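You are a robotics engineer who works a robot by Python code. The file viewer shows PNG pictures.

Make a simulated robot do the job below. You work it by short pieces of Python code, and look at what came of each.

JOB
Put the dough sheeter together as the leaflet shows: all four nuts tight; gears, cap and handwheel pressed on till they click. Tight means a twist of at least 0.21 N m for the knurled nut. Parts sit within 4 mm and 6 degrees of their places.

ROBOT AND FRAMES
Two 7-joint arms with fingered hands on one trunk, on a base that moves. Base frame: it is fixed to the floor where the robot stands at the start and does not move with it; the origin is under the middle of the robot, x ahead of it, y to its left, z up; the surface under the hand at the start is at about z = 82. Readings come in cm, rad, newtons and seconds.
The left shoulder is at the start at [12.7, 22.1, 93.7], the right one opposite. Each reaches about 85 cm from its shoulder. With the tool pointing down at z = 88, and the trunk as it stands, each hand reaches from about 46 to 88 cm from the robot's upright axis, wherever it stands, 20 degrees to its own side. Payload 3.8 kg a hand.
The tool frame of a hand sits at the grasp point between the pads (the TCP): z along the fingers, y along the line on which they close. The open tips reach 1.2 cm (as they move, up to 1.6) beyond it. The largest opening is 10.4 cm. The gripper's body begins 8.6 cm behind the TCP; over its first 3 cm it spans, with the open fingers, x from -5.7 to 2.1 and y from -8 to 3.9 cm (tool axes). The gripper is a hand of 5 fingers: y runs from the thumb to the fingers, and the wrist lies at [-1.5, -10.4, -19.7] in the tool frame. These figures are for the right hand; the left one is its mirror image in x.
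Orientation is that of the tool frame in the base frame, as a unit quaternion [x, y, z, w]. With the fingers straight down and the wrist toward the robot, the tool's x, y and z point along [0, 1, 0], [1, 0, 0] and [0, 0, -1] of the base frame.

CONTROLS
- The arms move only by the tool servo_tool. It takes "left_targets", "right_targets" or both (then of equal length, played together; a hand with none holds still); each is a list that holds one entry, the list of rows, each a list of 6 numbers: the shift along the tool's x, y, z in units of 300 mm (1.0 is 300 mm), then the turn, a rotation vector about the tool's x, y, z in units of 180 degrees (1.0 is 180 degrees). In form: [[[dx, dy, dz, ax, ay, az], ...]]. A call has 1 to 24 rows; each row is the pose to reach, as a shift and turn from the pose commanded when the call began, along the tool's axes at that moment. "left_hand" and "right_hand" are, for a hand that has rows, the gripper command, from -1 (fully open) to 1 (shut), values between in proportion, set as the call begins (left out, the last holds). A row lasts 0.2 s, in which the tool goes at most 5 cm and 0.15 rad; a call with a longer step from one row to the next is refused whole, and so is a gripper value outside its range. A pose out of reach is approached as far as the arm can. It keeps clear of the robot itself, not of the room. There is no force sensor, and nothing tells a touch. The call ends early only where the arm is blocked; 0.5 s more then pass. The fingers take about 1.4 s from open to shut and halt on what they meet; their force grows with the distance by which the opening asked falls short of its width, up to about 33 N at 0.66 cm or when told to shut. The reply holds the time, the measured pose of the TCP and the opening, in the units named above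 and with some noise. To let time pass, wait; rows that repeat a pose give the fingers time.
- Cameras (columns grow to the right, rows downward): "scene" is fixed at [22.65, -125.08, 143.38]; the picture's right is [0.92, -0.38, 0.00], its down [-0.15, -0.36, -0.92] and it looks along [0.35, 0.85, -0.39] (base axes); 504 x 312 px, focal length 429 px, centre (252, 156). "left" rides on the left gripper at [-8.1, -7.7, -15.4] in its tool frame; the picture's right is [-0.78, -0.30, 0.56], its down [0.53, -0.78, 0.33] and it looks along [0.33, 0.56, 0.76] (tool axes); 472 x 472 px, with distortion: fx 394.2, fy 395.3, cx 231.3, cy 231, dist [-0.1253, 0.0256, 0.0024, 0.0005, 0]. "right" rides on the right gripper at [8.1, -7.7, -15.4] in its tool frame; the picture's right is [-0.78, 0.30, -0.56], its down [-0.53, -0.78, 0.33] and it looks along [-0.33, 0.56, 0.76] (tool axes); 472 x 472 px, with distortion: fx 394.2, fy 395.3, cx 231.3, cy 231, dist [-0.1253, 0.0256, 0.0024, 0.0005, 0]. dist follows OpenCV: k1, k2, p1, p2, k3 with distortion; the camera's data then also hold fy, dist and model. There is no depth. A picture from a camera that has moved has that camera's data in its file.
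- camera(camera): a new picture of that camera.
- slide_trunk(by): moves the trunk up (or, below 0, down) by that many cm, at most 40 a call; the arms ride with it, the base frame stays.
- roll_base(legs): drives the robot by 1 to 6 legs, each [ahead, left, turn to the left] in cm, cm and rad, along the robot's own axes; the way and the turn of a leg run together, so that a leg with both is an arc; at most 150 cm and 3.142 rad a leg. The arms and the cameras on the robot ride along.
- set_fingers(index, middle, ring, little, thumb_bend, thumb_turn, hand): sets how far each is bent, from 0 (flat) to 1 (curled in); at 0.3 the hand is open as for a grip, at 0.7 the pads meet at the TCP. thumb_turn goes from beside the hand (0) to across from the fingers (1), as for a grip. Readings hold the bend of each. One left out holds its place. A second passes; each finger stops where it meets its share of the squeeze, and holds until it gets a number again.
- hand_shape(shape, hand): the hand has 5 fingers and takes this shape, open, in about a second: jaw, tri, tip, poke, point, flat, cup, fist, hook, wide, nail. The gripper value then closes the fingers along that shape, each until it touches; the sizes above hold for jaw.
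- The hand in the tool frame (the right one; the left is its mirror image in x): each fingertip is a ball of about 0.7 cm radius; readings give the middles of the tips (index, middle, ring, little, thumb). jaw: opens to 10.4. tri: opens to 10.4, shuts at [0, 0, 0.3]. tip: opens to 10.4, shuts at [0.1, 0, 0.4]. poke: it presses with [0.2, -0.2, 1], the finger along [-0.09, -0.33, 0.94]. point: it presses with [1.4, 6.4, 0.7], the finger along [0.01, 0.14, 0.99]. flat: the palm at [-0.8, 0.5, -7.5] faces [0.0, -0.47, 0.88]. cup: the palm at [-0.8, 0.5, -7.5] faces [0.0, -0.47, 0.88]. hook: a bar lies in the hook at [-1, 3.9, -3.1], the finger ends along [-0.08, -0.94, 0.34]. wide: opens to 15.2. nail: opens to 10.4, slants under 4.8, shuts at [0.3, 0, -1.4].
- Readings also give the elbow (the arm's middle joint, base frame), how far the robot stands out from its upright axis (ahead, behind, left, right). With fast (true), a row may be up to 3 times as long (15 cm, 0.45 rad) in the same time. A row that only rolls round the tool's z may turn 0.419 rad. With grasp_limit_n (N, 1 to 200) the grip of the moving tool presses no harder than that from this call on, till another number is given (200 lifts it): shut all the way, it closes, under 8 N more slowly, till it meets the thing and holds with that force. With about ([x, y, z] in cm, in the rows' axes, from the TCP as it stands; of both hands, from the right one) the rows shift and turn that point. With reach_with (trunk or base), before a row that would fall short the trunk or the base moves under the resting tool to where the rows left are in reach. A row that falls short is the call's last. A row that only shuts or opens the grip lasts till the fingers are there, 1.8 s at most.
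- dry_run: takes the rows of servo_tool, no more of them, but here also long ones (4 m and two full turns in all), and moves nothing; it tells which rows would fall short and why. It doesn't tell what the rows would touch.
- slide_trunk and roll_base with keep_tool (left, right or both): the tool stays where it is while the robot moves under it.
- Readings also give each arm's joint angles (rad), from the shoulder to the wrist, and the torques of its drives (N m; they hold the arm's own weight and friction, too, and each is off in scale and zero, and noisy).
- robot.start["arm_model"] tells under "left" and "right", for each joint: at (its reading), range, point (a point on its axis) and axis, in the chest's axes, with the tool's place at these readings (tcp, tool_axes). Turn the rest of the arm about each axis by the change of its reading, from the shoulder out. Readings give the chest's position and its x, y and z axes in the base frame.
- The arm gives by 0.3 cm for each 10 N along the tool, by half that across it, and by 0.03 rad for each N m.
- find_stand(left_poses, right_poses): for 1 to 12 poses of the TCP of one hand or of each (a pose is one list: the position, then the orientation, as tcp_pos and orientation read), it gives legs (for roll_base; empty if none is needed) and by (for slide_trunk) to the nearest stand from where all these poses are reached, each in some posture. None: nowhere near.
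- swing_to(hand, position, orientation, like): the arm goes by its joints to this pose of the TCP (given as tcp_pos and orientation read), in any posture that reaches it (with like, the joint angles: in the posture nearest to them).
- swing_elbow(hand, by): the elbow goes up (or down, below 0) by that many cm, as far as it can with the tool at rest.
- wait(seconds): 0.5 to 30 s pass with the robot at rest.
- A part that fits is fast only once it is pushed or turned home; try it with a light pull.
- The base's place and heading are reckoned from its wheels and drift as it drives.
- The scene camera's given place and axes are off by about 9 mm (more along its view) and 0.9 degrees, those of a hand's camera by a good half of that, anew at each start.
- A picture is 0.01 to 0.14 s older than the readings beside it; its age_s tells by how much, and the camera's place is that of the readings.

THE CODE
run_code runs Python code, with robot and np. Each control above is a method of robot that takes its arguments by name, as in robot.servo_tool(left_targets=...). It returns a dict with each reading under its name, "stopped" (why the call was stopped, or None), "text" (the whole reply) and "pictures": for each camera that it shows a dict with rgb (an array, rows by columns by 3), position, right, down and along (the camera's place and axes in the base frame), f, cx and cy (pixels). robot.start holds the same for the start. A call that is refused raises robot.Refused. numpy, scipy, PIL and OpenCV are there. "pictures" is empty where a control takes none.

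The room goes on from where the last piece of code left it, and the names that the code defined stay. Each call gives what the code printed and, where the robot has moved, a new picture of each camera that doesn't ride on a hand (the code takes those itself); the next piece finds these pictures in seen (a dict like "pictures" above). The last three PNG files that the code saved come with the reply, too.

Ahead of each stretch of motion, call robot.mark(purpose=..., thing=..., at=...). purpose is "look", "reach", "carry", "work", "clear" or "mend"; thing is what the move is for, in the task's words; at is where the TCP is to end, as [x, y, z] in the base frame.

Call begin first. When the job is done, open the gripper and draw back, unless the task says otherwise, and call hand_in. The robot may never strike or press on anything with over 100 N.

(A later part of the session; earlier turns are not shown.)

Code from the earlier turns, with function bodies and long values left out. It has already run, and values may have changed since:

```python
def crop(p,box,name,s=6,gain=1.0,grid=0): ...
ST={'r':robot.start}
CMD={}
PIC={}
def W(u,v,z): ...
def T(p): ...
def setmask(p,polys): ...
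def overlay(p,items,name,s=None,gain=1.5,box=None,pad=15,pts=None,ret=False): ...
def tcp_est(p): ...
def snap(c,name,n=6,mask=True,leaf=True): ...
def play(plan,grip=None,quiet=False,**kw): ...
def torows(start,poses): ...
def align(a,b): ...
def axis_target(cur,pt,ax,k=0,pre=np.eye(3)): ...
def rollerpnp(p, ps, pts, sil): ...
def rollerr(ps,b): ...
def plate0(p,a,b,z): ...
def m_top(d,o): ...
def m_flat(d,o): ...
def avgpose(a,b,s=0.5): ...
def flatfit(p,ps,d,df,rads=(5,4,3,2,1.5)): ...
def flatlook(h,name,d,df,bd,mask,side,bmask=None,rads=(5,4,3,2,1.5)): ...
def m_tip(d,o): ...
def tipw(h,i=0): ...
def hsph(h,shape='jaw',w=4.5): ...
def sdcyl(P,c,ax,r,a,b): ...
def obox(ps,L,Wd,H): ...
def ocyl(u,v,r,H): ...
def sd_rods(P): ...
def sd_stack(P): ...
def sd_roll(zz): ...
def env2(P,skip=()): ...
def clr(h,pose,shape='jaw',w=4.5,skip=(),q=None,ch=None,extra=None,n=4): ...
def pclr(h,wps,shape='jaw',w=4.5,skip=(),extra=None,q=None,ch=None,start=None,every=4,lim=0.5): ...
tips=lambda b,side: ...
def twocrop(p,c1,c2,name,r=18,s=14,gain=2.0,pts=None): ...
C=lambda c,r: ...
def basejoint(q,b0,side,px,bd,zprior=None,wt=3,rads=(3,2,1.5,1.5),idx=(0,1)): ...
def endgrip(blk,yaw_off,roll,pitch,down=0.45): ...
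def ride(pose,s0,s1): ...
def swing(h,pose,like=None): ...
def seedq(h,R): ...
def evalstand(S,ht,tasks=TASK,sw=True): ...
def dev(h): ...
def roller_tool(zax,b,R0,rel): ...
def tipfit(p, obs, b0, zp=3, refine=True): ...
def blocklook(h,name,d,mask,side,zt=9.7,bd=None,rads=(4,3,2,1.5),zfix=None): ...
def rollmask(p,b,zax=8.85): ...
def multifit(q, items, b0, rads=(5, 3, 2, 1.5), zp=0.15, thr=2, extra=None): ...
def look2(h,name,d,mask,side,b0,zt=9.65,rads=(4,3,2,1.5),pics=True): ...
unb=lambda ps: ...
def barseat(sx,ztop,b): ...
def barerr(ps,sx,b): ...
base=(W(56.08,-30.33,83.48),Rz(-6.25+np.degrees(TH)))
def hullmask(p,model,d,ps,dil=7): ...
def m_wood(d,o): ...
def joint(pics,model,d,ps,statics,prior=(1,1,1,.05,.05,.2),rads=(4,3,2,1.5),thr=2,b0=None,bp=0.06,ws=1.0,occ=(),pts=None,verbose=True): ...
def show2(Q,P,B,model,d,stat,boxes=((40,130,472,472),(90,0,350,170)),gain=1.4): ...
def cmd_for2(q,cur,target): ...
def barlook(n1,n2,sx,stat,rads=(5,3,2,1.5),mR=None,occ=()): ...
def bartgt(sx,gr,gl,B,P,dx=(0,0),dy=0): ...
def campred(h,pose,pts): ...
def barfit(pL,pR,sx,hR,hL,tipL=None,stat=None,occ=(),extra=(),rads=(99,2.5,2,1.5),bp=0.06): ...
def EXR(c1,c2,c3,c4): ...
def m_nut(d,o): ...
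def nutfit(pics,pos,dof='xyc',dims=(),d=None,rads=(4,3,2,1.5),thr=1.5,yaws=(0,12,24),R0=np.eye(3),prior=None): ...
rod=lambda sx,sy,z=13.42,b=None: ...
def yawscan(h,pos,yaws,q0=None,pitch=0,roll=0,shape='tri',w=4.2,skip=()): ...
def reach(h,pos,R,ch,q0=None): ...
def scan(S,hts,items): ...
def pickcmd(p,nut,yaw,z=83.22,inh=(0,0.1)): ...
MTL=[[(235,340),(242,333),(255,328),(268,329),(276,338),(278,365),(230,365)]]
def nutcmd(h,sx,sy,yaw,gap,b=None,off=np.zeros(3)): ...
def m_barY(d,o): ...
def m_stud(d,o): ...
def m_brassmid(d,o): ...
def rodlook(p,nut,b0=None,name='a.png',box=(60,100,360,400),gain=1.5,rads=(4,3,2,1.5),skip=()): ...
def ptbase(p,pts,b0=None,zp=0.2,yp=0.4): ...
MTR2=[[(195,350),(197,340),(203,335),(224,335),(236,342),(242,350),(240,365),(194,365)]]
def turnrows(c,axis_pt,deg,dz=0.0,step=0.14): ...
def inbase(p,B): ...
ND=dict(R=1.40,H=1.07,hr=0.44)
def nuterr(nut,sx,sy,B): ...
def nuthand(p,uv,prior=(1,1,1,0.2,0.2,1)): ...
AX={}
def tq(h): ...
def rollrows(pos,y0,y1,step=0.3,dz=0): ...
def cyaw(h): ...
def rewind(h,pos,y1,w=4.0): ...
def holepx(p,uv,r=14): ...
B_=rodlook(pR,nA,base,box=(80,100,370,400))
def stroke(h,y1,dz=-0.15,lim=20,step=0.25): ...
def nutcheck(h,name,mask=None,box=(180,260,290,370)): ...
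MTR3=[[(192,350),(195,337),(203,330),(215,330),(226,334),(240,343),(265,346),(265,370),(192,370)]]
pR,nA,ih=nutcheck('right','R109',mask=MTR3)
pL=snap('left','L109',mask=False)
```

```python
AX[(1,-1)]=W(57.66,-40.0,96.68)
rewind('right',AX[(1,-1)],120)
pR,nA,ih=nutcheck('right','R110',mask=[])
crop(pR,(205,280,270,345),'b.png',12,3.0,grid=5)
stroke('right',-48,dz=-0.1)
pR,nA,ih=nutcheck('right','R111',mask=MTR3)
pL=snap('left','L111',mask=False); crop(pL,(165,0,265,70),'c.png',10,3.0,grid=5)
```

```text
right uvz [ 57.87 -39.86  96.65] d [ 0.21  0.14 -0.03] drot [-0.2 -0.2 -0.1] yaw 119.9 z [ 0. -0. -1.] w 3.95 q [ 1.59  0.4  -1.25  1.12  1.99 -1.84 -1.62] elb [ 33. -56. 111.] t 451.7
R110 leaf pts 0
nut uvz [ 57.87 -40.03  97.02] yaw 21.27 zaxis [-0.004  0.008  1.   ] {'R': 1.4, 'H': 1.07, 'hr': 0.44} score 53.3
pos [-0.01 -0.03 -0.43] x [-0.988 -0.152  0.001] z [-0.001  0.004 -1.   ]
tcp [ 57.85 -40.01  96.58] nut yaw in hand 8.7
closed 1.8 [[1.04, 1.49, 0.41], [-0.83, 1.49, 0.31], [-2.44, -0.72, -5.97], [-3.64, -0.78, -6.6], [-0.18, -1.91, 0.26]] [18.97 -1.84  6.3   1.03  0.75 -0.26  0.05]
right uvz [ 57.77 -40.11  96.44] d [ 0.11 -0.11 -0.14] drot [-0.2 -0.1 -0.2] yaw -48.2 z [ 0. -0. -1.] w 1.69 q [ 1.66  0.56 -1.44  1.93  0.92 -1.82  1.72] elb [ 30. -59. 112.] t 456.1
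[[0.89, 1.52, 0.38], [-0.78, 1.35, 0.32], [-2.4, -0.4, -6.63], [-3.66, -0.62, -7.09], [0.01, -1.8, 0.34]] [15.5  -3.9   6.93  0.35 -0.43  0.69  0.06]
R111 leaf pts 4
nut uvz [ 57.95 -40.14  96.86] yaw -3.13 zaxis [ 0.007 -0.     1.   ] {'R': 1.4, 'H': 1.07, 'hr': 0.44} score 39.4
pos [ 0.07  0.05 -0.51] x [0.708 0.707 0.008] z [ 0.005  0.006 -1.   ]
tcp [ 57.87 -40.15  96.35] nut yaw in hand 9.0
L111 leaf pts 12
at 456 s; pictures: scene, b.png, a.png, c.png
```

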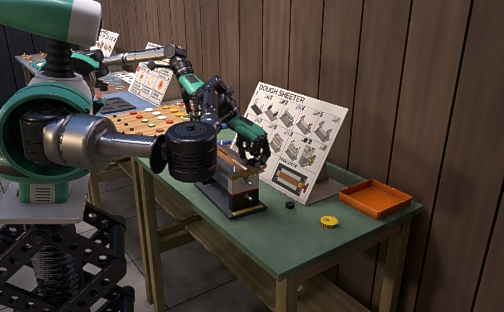

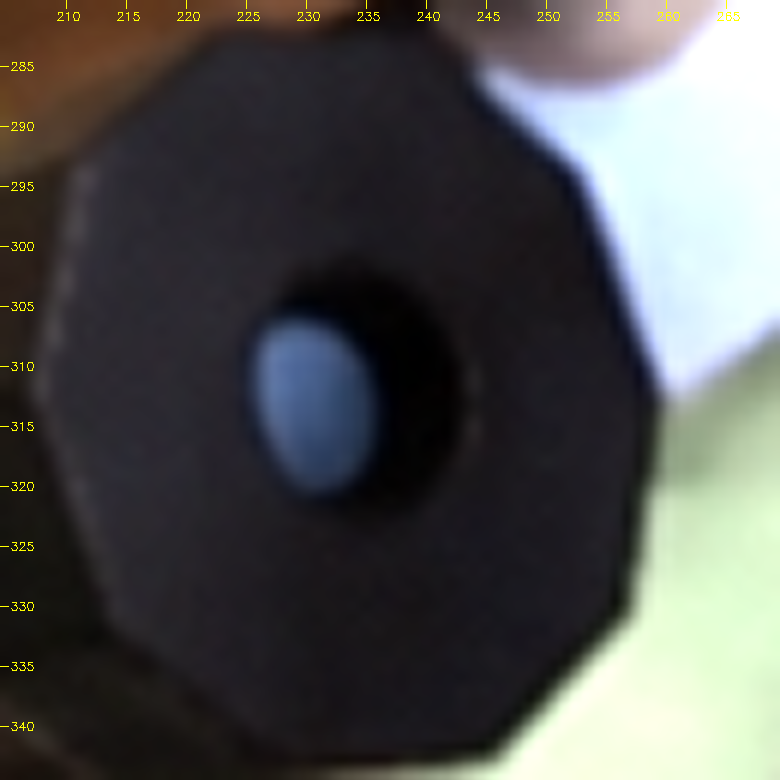

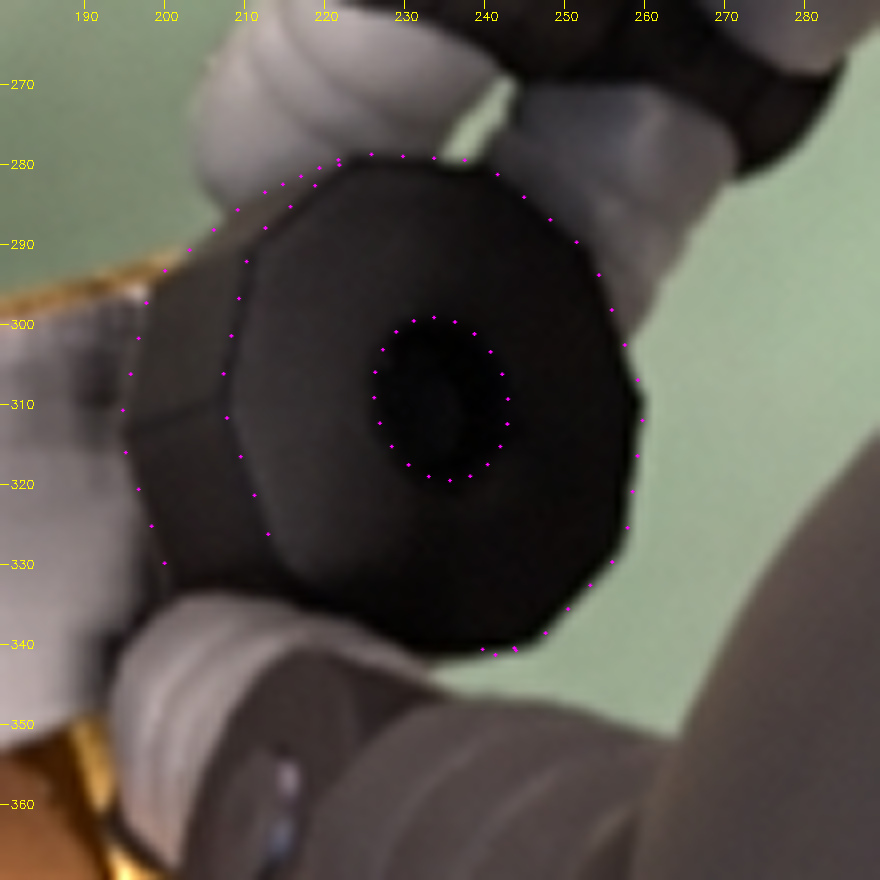

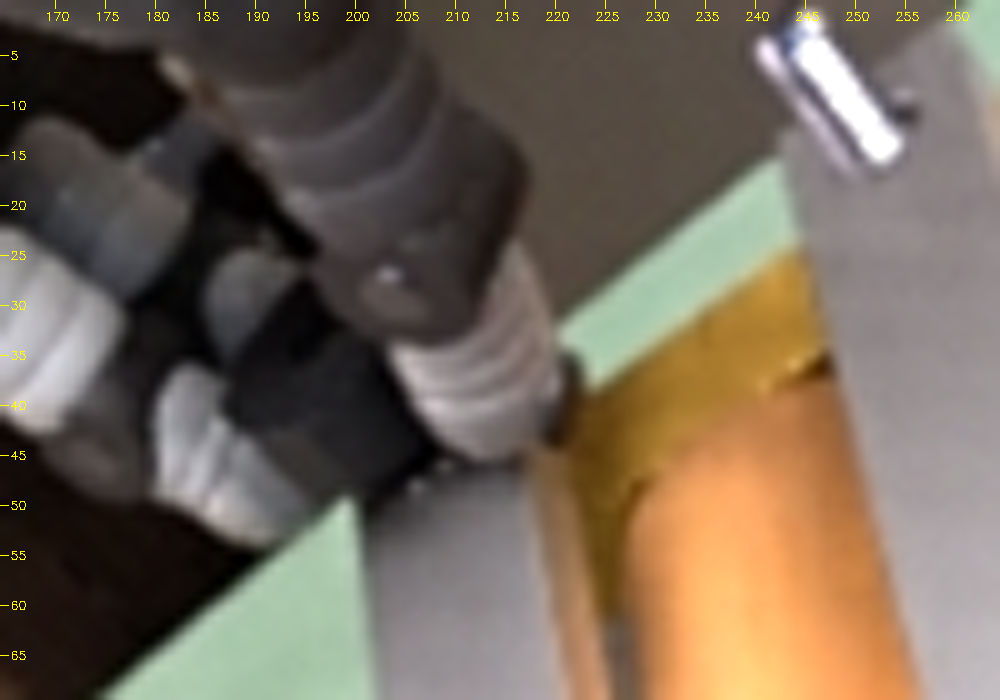

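```python
AX[(1,-1)]=W(57.67,-40.01,96.66)
rewind('right',AX[(1,-1)],122)
pR,nA,ih=nutcheck('right','R112',mask=[])
crop(pR,(205,280,270,345),'b.png',12,3.0,grid=5)
stroke('right',-48,dz=-0.06)
pR,nA,ih=nutcheck('right','R113',mask=MTR3)
pL=snap('left','L113',mask=False); crop(pL,(165,0,265,70),'c.png',10,3.0,grid=5)
```

```text
right uvz [ 57.57 -40.07  96.51] d [-0.1  -0.06 -0.15] drot [ 0.3 -0.  -0. ] yaw 122.0 z [ 0.  0. -1.] w 4.2 q [ 1.61  0.39 -1.28  1.1   2.02 -1.85 -1.66] elb [ 33. -55. 111.] t 460.2
R112 leaf pts 0
nut uvz [ 57.91 -40.04  96.99] yaw -2.86 zaxis [-0.001  0.005  1.   ] {'R': 1.4, 'H': 1.07, 'hr': 0.44} score 56.6
pos [-0.13  0.02 -0.4 ] x [-0.823 -0.568 -0.002] z [-0.003  0.007 -1.   ]
tcp [ 57.81 -40.12  96.59] nut yaw in hand -1.4
closed 2.07 [[0.95, 1.44, 0.38], [-0.97, 1.49, 0.32], [-2.39, -0.68, -5.72], [-3.61, -0.81, -6.31], [0.04, -1.99, 0.27]] [18.53 -1.21  6.01  1.03  0.71  0.09 -0.14]
right uvz [ 57.86 -40.    96.38] d [ 0.19  0.01 -0.22] drot [ 0.1 -0.9 -0.3] yaw -48.3 z [ 0.02 -0.   -1.  ] w 1.85 q [ 1.68  0.56 -1.46  1.94  0.92 -1.81  1.74] elb [ 29. -59. 113.] t 464.6
[[0.89, 1.37, 0.4], [-0.96, 1.45, 0.39], [-2.58, -0.52, -6.51], [-3.68, -0.63, -7.02], [0.11, -1.82, 0.17]] [14.22 -1.17  5.74  0.24  0.11 -1.04 -0.24]
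R113 leaf pts 4
nut uvz [ 57.9  -40.03  97.06] yaw -24.35 zaxis [ 0.014 -0.     1.   ] {'R': 1.4, 'H': 1.07, 'hr': 0.44} score 39.9
pos [-0.09  0.12 -0.44] x [0.404 0.914 0.026] z [ 0.019  0.02  -1.   ]
tcp [ 57.89 -39.88  96.62] nut yaw in hand -5.9
L113 leaf pts 12
at 465 s; pictures: scene, b.png, a.png, c.png
```

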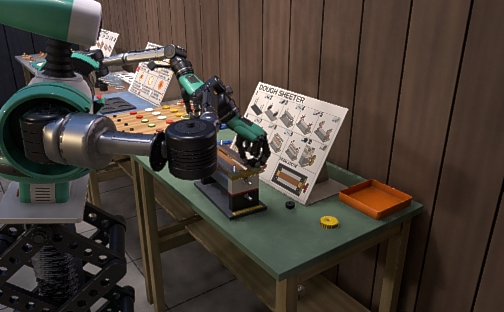

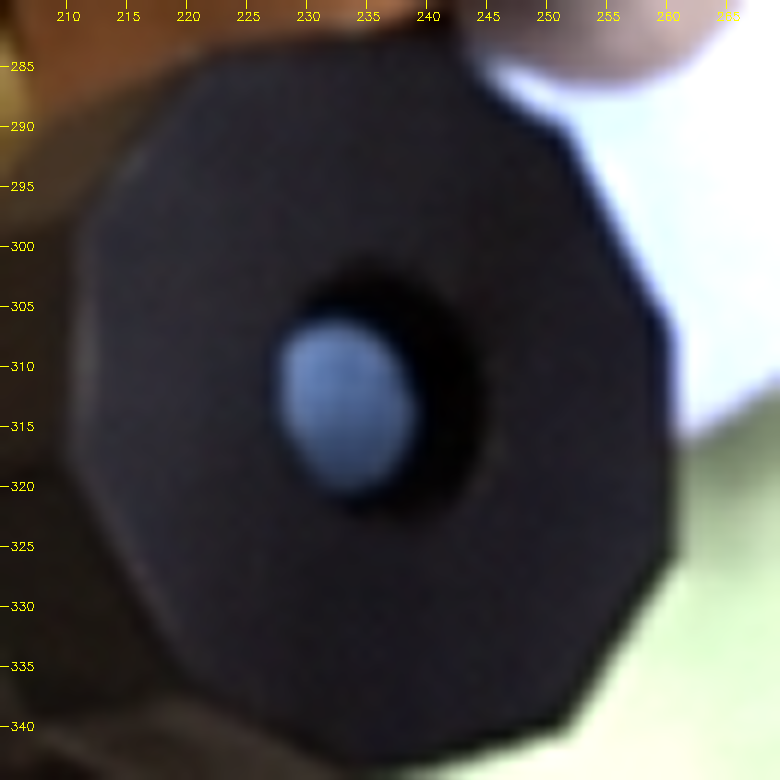

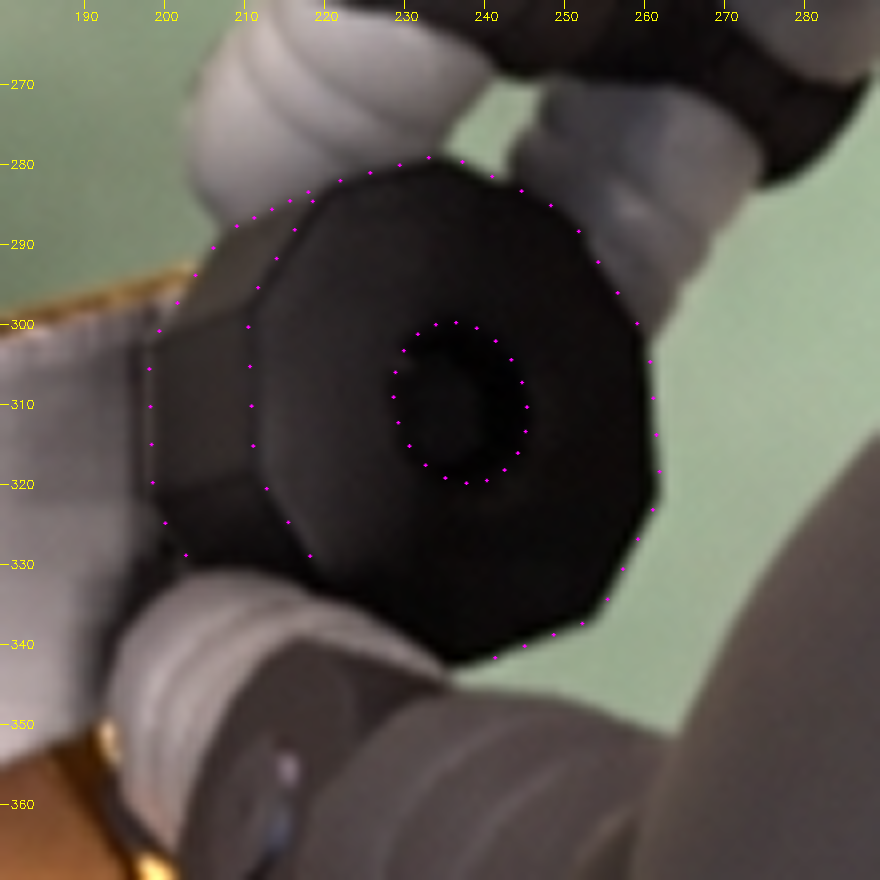

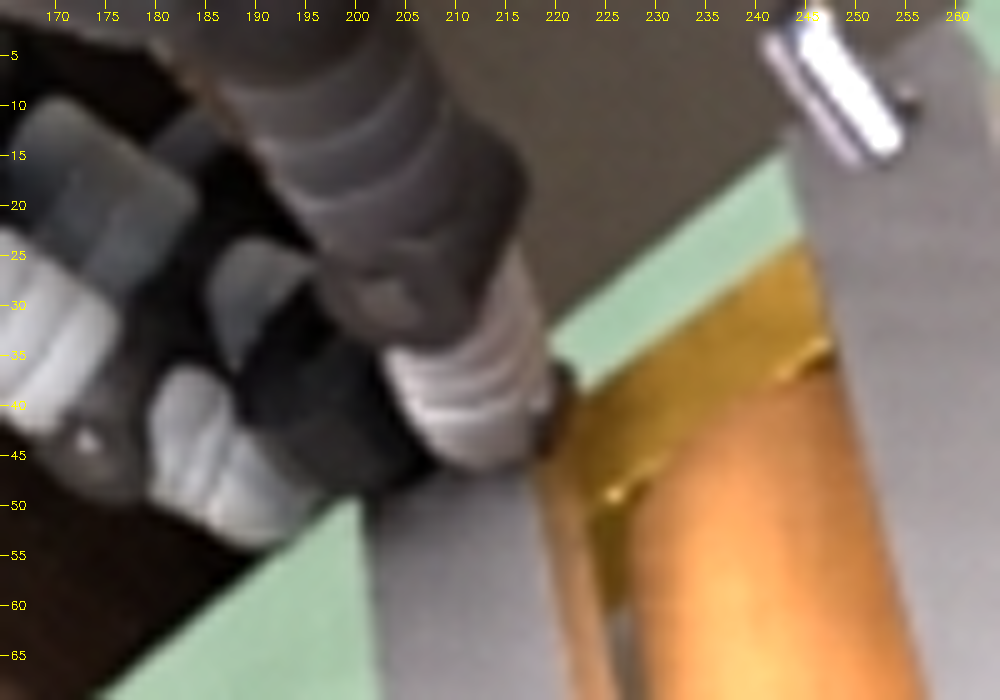

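```python
AX[(1,-1)]=W(57.67,-40.01,96.66)
rewind('right',AX[(1,-1)],122)
pR,nA,ih=nutcheck('right','R114',mask=[]); print(tq('right'))
crop(pR,(205,280,270,345),'b.png',12,3.0,grid=5)
stroke('right',77,dz=-0.02,step=0.16)
pR,nA,ih=nutcheck('right','R115',mask=MTR3)
```

```text
right uvz [ 57.61 -40.03  96.53] d [-0.06 -0.02 -0.13] drot [ 0.  -0.1  0.2] yaw 122.2 z [ 0.  0. -1.] w 4.1 q [ 1.62  0.39 -1.31  1.1   2.04 -1.84 -1.67] elb [ 33. -56. 112.] t 468.8
R114 leaf pts 0
nut uvz [ 57.89 -40.02  96.84] yaw 10.78 zaxis [-0.012  0.009  1.   ] {'R': 1.4, 'H': 1.07, 'hr': 0.44} score 58.4
pos [-0.14  0.03 -0.38] x [-0.932 -0.364 -0.007] z [ 0.002  0.012 -1.   ]
tcp [ 57.79 -40.12  96.46] nut yaw in hand -14.7
[ 1.913e+01 -2.220e+00  5.970e+00  1.340e+00  5.700e-01  1.700e-01
 -1.000e-02]
closed 1.64 [[0.88, 1.41, 0.36], [-0.9, 1.56, 0.34], [-2.51, -0.78, -6.11], [-3.64, -0.77, -6.77], [0.05, -1.72, 0.28]] [19.33 -2.15  6.19  1.38  0.78  0.23 -0.02]
right uvz [ 57.64 -40.01  96.52] d [-0.03  0.   -0.12] drot [ 0.2 -0.   0.1] yaw 77.1 z [ 0.  0. -1.] w 1.61 q [ 1.56  0.69 -1.28  1.52  1.95 -1.35 -0.92] elb [ 26. -61. 111.] t 472.4
[[0.88, 1.41, 0.36], [-0.9, 1.56, 0.34], [-2.51, -0.51, -6.41], [-3.69, -0.54, -7.11], [0.05, -1.72, 0.28]] [18.81  0.23  9.26  0.36  0.6   0.44 -0.08]
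R115 leaf pts 14
nut uvz [ 57.91 -39.99  97.03] yaw 3.68 zaxis [0.006 0.005 1.   ] {'R': 1.4, 'H': 1.07, 'hr': 0.44} score 41.2
pos [-0.11  0.06 -0.46] x [-0.958  0.287  0.006] z [-0.003  0.009 -1.   ]
tcp [ 57.79 -40.02  96.58] nut yaw in hand -16.7
at 472 s; pictures: scene, b.png, a.png
```

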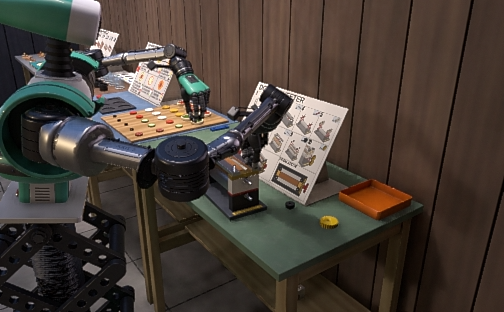

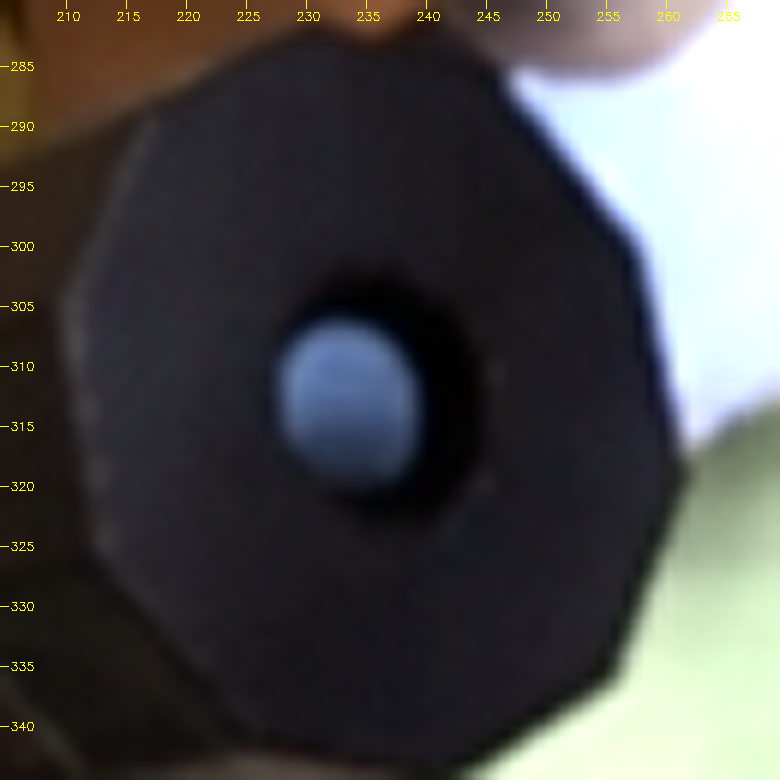

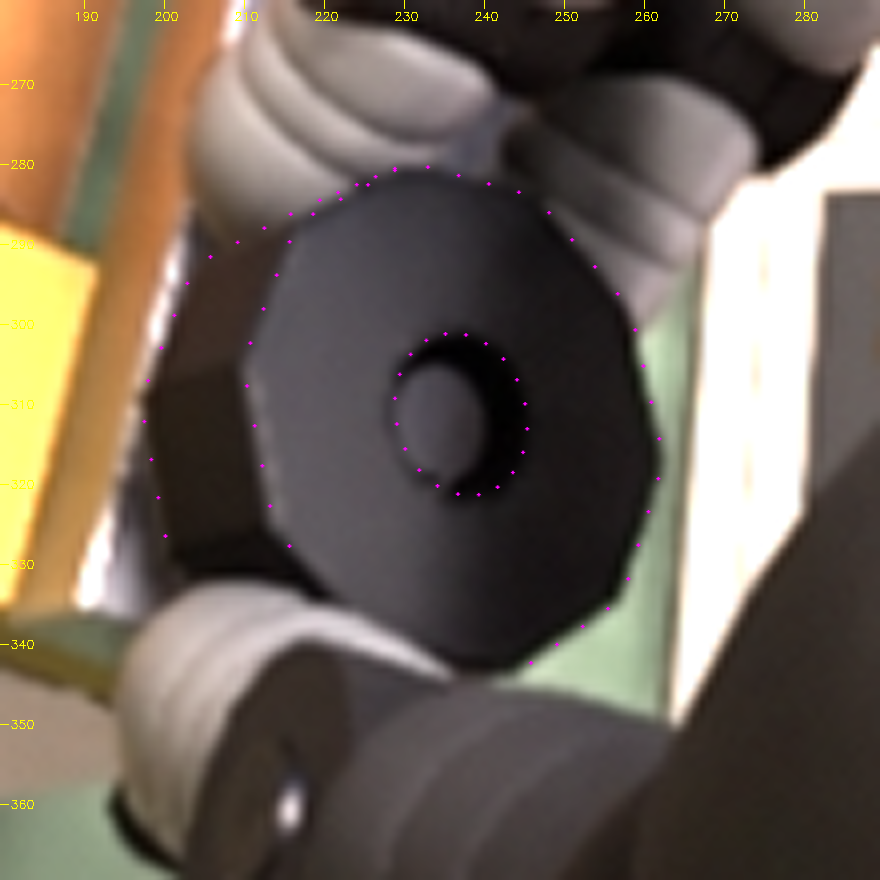

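```python
def nyaw(ih): return (np.degrees(np.arctan2(ih[1][1,0],ih[1][0,0]))+18)%36-18
def turnto(h,y1,dz=0,step=0.25):
    ok=play({h:rollrows(CMD[h][0],cyaw(h),y1,step,dz)}); print(ST['r'][h+'_fingertips'][:2],ST['r'][h+'_fingertips'][4],tq(h)); return ok
y_in=nyaw(ih)
for k,y in enumerate((15,-48)):
    turnto('right',y,-0.02)
    pR,nA,ih=nutcheck('right','R116_%d'%k,mask=MTR3); d=(nyaw(ih)-y_in+18)%36-18; print('lag',round(d,1))
    if abs(d)>5: break
```

```text
right uvz [ 57.72 -39.99  96.63] d [0.05 0.02 0.01] drot [ 0.1 -0.1  0.1] yaw 15.1 z [ 0.  0. -1.] w 1.57 q [ 1.66  0.87 -1.42  1.98  1.25 -1.1   0.54] elb [ 22. -64. 113.] t 473.8
[[0.88, 1.41, 0.36], [-0.9, 1.56, 0.34]] [0.05, -1.72, 0.28] [16.9  -0.95  9.43 -1.08 -0.87  0.81 -0.08]
R116_0 leaf pts 17
nut uvz [ 57.93 -40.07  97.06] yaw 12.83 zaxis [0.022 0.014 1.   ] {'R': 1.4, 'H': 1.07, 'hr': 0.44} score 50.4
pos [-0.03  0.03 -0.5 ] x [-0.04   0.999  0.028] z [ 0.01   0.028 -1.   ]
tcp [ 57.9  -40.04  96.56] nut yaw in hand -15.7
lag 0.9
right uvz [ 57.84 -40.04  96.51] d [ 0.17 -0.03 -0.09] drot [-0.  -0.7 -0. ] yaw -48.0 z [ 0.01 -0.   -1.  ] w 1.61 q [ 1.71  0.57 -1.49  1.93  0.95 -1.78  1.75] elb [ 29. -59. 114.] t 475.2
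[[0.88, 1.41, 0.36], [-0.9, 1.56, 0.34]] [0.05, -1.72, 0.28] [15.03 -0.84  6.48 -0.2  -0.45 -0.83 -0.19]
R116_1 leaf pts 4
nut uvz [ 57.83 -40.18  96.79] yaw -13.19 zaxis [0.029 0.006 1.   ] {'R': 1.4, 'H': 1.07, 'hr': 0.44} score 39.3
pos [-0.09  0.1  -0.37] x [0.572 0.82  0.036] z [ 0.031  0.023 -0.999]
tcp [ 57.83 -40.04  96.43] nut yaw in hand -16.9
lag -0.2
at 475 s; pictures: scene, a.png
```

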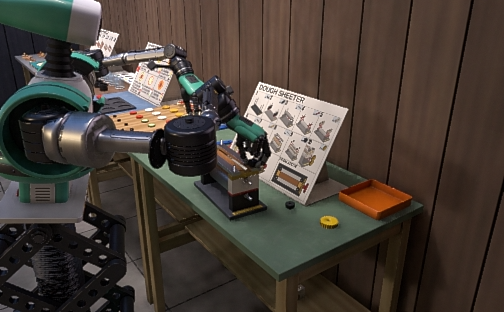

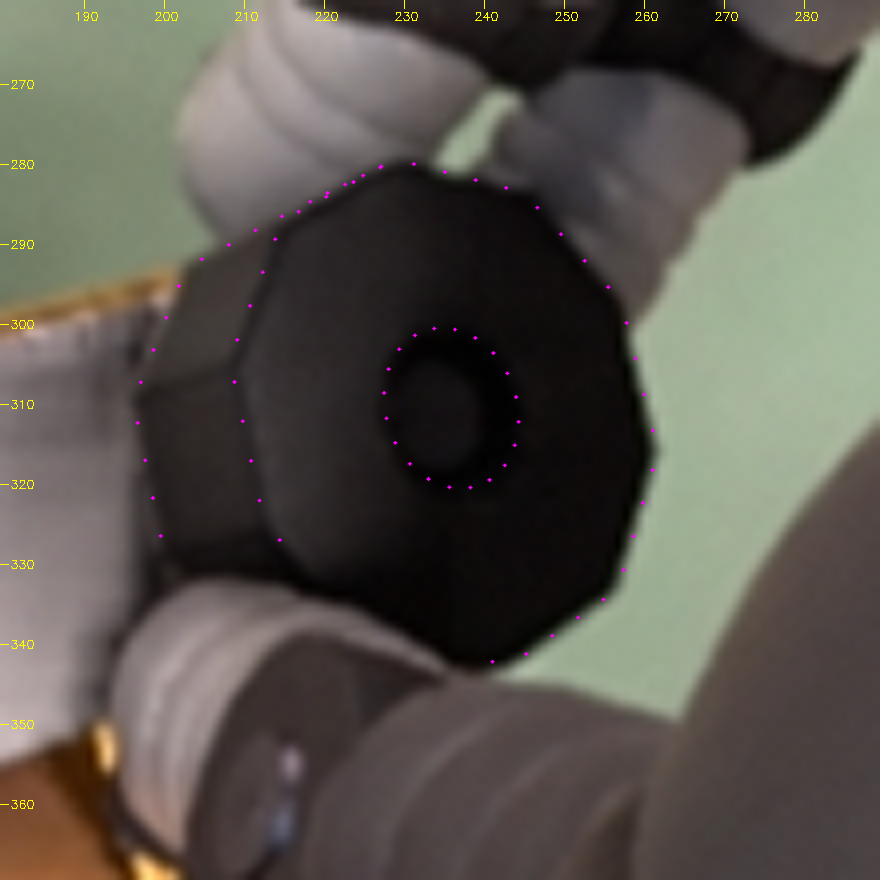

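```python
AX[(1,-1)]=W(57.67,-40.01,96.62)
rewind('right',AX[(1,-1)],122)
pR,nA,ih=nutcheck('right','R117',mask=[]); y_in=nyaw(ih)
crop(pR,(205,280,270,345),'b.png',12,3.0,grid=5)
stroke('right',35,dz=-0.02)
pR,nA,ih=nutcheck('right','R118',mask=MTR3); d=(nyaw(ih)-y_in+18)%36-18; print('lag',round(d,1))
if abs(d)<5:
    turnto('right',-48,-0.02); pR,nA,ih=nutcheck('right','R119',mask=MTR3); d=(nyaw(ih)-y_in+18)%36-18; print('lag',round(d,1))
```

```text
right uvz [ 57.78 -40.    96.51] d [ 0.11  0.01 -0.11] drot [-0.   0.1  0.1] yaw 122.1 z [-0. -0. -1.] w 4.01 q [ 1.62  0.39 -1.32  1.09  2.04 -1.84 -1.68] elb [ 33. -55. 112.] t 480.0
R117 leaf pts 0
nut uvz [ 57.92 -40.04  96.93] yaw -12.15 zaxis [0.008 0.003 1.   ] {'R': 1.4, 'H': 1.07, 'hr': 0.44} score 46.9
pos [-0.1   0.03 -0.38] x [-0.717 -0.697  0.007] z [-0.007 -0.003 -1.   ]
tcp [ 57.85 -40.12  96.55] nut yaw in hand 8.2
closed 1.71 [[0.88, 1.48, 0.32], [-0.9, 1.63, 0.45], [-2.51, -0.74, -6.18], [-3.64, -0.73, -6.72], [-0.02, -1.82, 0.28]] [18.84 -2.24  6.5   1.12  1.04  0.33 -0.05]
right uvz [ 57.71 -39.93  96.52] d [ 0.04  0.08 -0.08] drot [-0.1  0.1  0.1] yaw 35.1 z [-0. -0. -1.] w 1.65 q [ 1.64  0.87 -1.41  1.87  1.54 -1.03  0.02] elb [ 22. -64. 113.] t 484.1
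[[0.88, 1.48, 0.32], [-0.9, 1.63, 0.45], [-2.51, -0.38, -6.58], [-3.72, -0.51, -7.1], [-0.07, -1.85, 0.31]] [15.82 -1.93  8.9   0.89  0.22  1.04  0.06]
R118 leaf pts 18
nut uvz [ 57.83 -40.09  96.98] yaw 9.66 zaxis [ 0.001 -0.014  1.   ] {'R': 1.4, 'H': 1.07, 'hr': 0.44} score 40.3
pos [-0.09  0.01 -0.48] x [-0.431  0.902 -0.003] z [-0.014 -0.009 -1.   ]
tcp [ 57.77 -40.03  96.5 ] nut yaw in hand 7.5
lag -0.7
right uvz [ 57.8  -40.18  96.59] d [ 0.13 -0.17  0.01] drot [ 0.1 -0.4 -0. ] yaw -48.0 z [ 0.01 -0.   -1.  ] w 1.58 q [ 1.73  0.57 -1.51  1.93  0.96 -1.77  1.76] elb [ 29. -59. 114.] t 485.8
[[0.88, 1.48, 0.32], [-0.9, 1.63, 0.45]] [0.11, -1.71, 0.32] [17.02 -0.68  7.1  -0.86 -0.84 -0.83 -0.09]
R119 leaf pts 4
nut uvz [ 57.82 -40.18  96.68] yaw -6.37 zaxis [ 0.021 -0.008  1.   ] {'R': 1.4, 'H': 1.07, 'hr': 0.44} score 41.4
pos [-0.03  0.15 -0.3 ] x [0.665 0.746 0.027] z [ 0.015  0.023 -1.   ]
tcp [ 57.74 -40.05  96.38] nut yaw in hand 12.3
lag 4.1
at 486 s; pictures: scene, b.png, a.png
```

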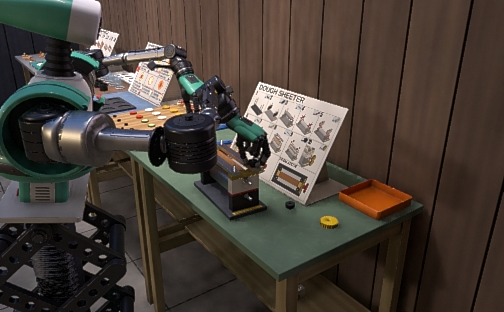

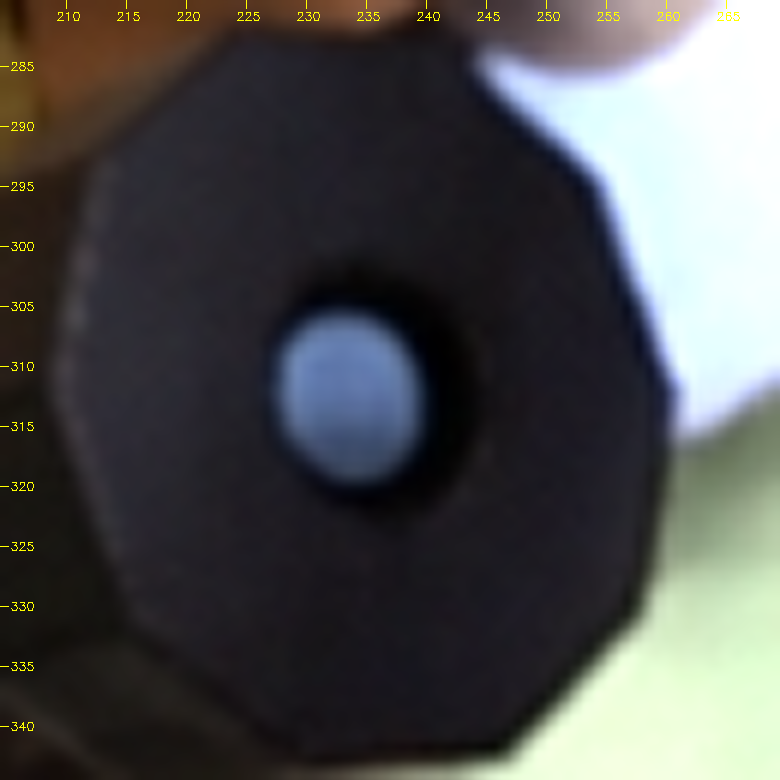

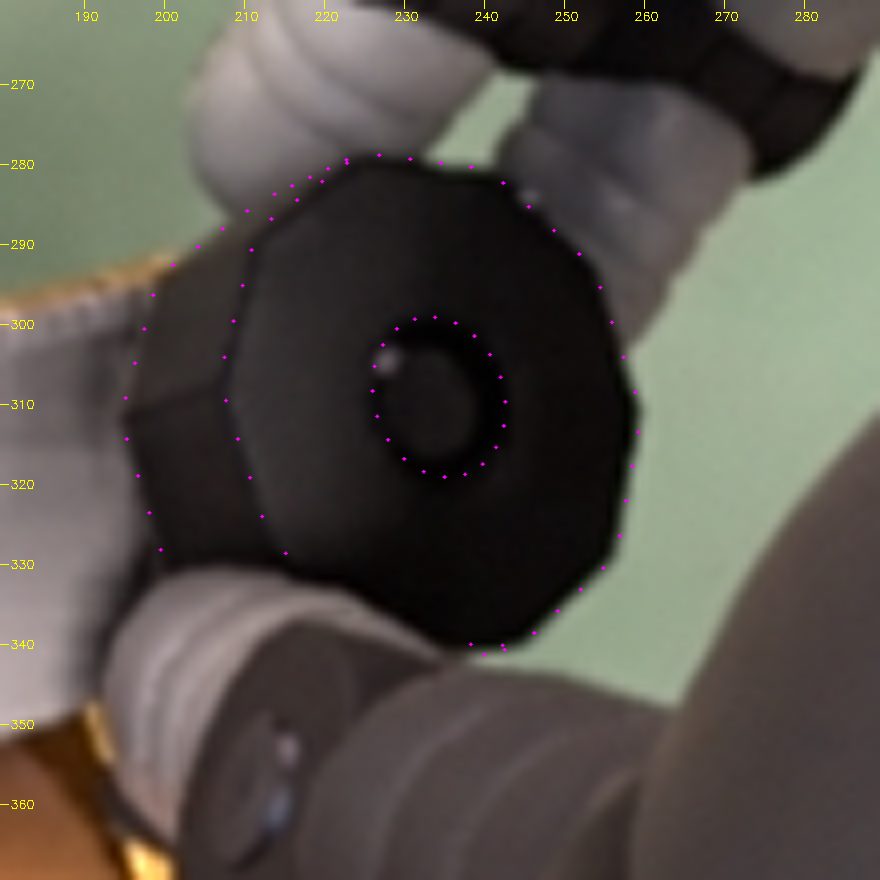

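```python
AX[(1,-1)]=W(57.67,-40.01,96.58)
rewind('right',AX[(1,-1)],122)
pR,nA,ih=nutcheck('right','R120',mask=[]); y_in=nyaw(ih)
crop(pR,(205,280,270,345),'b.png',12,3.0,grid=5)
stroke('right',68,dz=-0.01)
pR,nA,ih=nutcheck('right','R121',mask=MTR3); d=(nyaw(ih)-y_in+18)%36-18; print('lag',round(d,1))
for k,y in enumerate((14,-48)):
    if abs(d)>5: break
    turnto('right',y,-0.01); pR,nA,ih=nutcheck('right','R122_%d'%k,mask=MTR3); d=(nyaw(ih)-y_in+18)%36-18; print('lag',round(d,1))
```

```text
right uvz [ 57.69 -40.06  96.57] d [ 0.02 -0.05 -0.01] drot [0.  0.3 0.2] yaw 122.2 z [-0.  0. -1.] w 3.99 q [ 1.64  0.39 -1.35  1.09  2.06 -1.83 -1.68] elb [ 33. -55. 112.] t 490.3
R120 leaf pts 0
nut uvz [ 57.85 -39.98  96.8 ] yaw -5.71 zaxis [0.003 0.01  1.   ] {'R': 1.4, 'H': 1.07, 'hr': 0.44} score 51.4
pos [-0.08  0.02 -0.3 ] x [-0.791 -0.612  0.001] z [-0.007  0.006 -1.   ]
tcp [ 57.79 -40.04  96.5 ] nut yaw in hand 1.8
closed 1.76 [[0.9, 1.55, 0.37], [-0.95, 1.44, 0.48], [-2.46, -0.57, -6.3], [-3.6, -0.69, -6.91], [0.01, -1.81, 0.26]] [18.54 -0.68  6.62  1.3   0.87 -0.44  0.12]
right uvz [ 57.7  -40.06  96.55] d [ 0.03 -0.05 -0.02] drot [ 0.2 -0.2  0.1] yaw 68.1 z [ 0.01  0.   -1.  ] w 1.68 q [ 1.6   0.76 -1.34  1.61  1.92 -1.22 -0.76] elb [ 25. -63. 112.] t 493.7
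[[1.01, 1.55, 0.36], [-0.95, 1.44, 0.48], [-2.48, -0.42, -6.59], [-3.7, -0.6, -7.0], [0.01, -1.81, 0.26]] [ 1.575e+01 -1.010e+00  7.480e+00  1.210e+00  9.200e-01  1.000e-02
  1.100e-01]
R121 leaf pts 19
nut uvz [ 57.9  -40.15  96.79] yaw -21.93 zaxis [ 0.007 -0.016  1.   ] {'R': 1.4, 'H': 1.07, 'hr': 0.44} score 49.5
pos [-0.03  0.08 -0.39] x [-1.     0.002  0.017] z [-0.017 -0.009 -1.   ]
tcp [ 57.84 -40.21  96.4 ] nut yaw in hand -0.1
lag -1.9
right uvz [ 57.66 -40.09  96.57] d [-0.01 -0.08  0.01] drot [ 0.1 -0.5  0.1] yaw 14.1 z [ 0.01  0.   -1.  ] w 1.66 q [ 1.71  0.88 -1.49  1.99  1.25 -1.08  0.58] elb [ 21. -64. 114.] t 494.8
[[0.87, 1.69, 0.39], [-0.95, 1.44, 0.48]] [0.08, -1.69, 0.33] [14.97 -2.14  7.4   1.14  0.14  0.54  0.06]
R122_0 leaf pts 16
nut uvz [ 57.86 -40.01  96.78] yaw -6.62 zaxis [-0.008 -0.017  1.   ] {'R': 1.4, 'H': 1.07, 'hr': 0.44} score 51.1
pos [ 0.04  0.1  -0.38] x [-0.352  0.936  0.002] z [-0.014 -0.003 -1.   ]
tcp [ 57.77 -40.07  96.4 ] nut yaw in hand 2.6
lag 0.9
right uvz [ 57.64 -40.    96.5 ] d [-0.03  0.01 -0.05] drot [-0.  -0.2 -0. ] yaw -48.0 z [ 0. -0. -1.] w 1.62 q [ 1.76  0.57 -1.55  1.93  0.98 -1.75  1.77] elb [ 29. -59. 115.] t 496.3
[[1.01, 1.76, 0.38], [-0.95, 1.44, 0.48]] [0.21, -1.71, 0.33] [16.34 -2.25  7.55 -0.69 -0.69  0.07 -0.02]
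R122_1 leaf pts 4
nut uvz [ 57.78 -40.07  96.72] yaw 2.18 zaxis [ 0.007 -0.009  1.   ] {'R': 1.4, 'H': 1.07, 'hr': 0.44} score 43.3
pos [ 0.11  0.15 -0.31] x [0.77  0.639 0.009] z [ 0.001  0.013 -1.   ]
tcp [ 57.6  -40.03  96.41] nut yaw in hand 3.7
lag 1.9
at 496 s; pictures: scene, b.png, a.png
```

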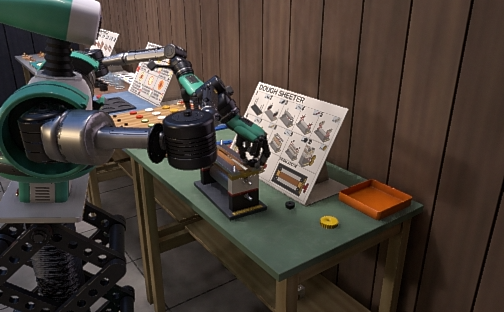

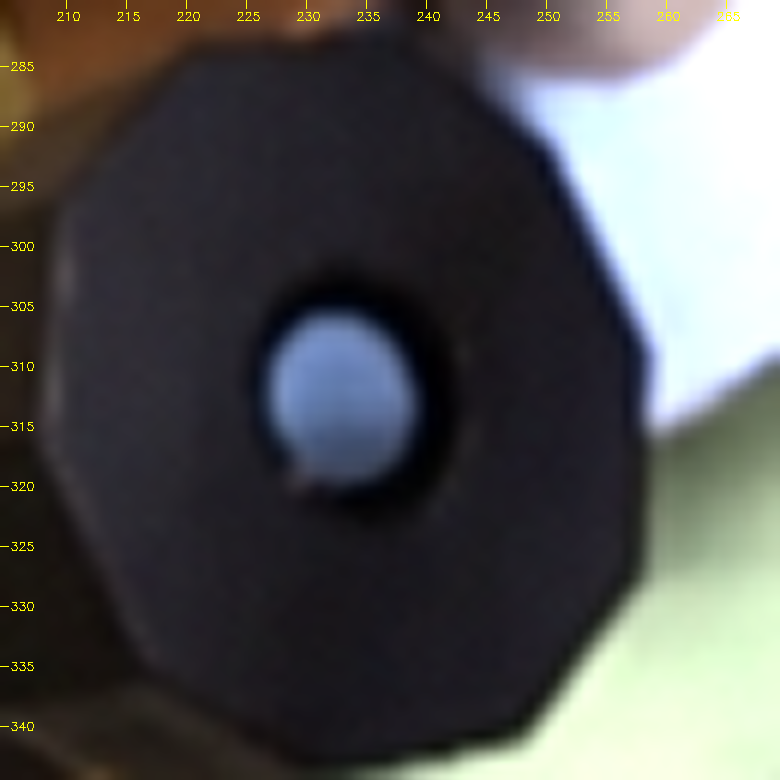

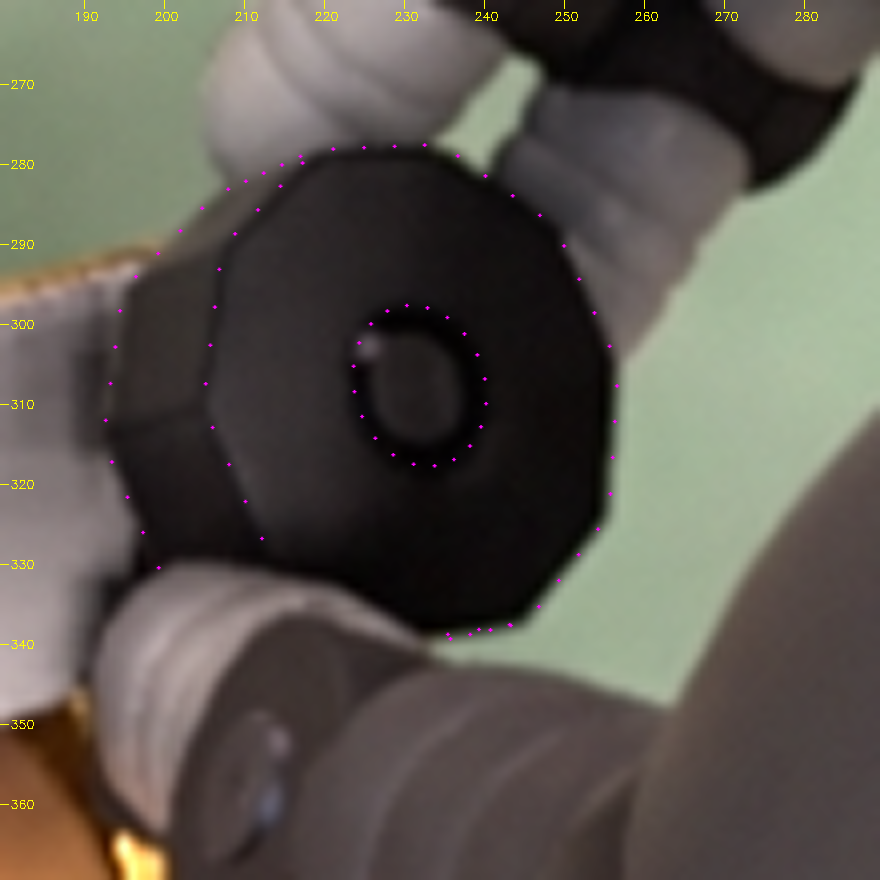

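```python
pL=snap('left','L122',mask=False); crop(pL,(175,15,235,65),'a.png',16,4.0,grid=5)
S=snap('scene','S122',n=12); crop(S,(235,145,270,180),'b.png',26,2.0,grid=5)
crop(PIC['R69'],(0,0,472,472),'c.png',2,1.1,grid=20)
```

```text
L122 leaf pts 13
at 496 s; pictures: a.png, b.png, c.png
```

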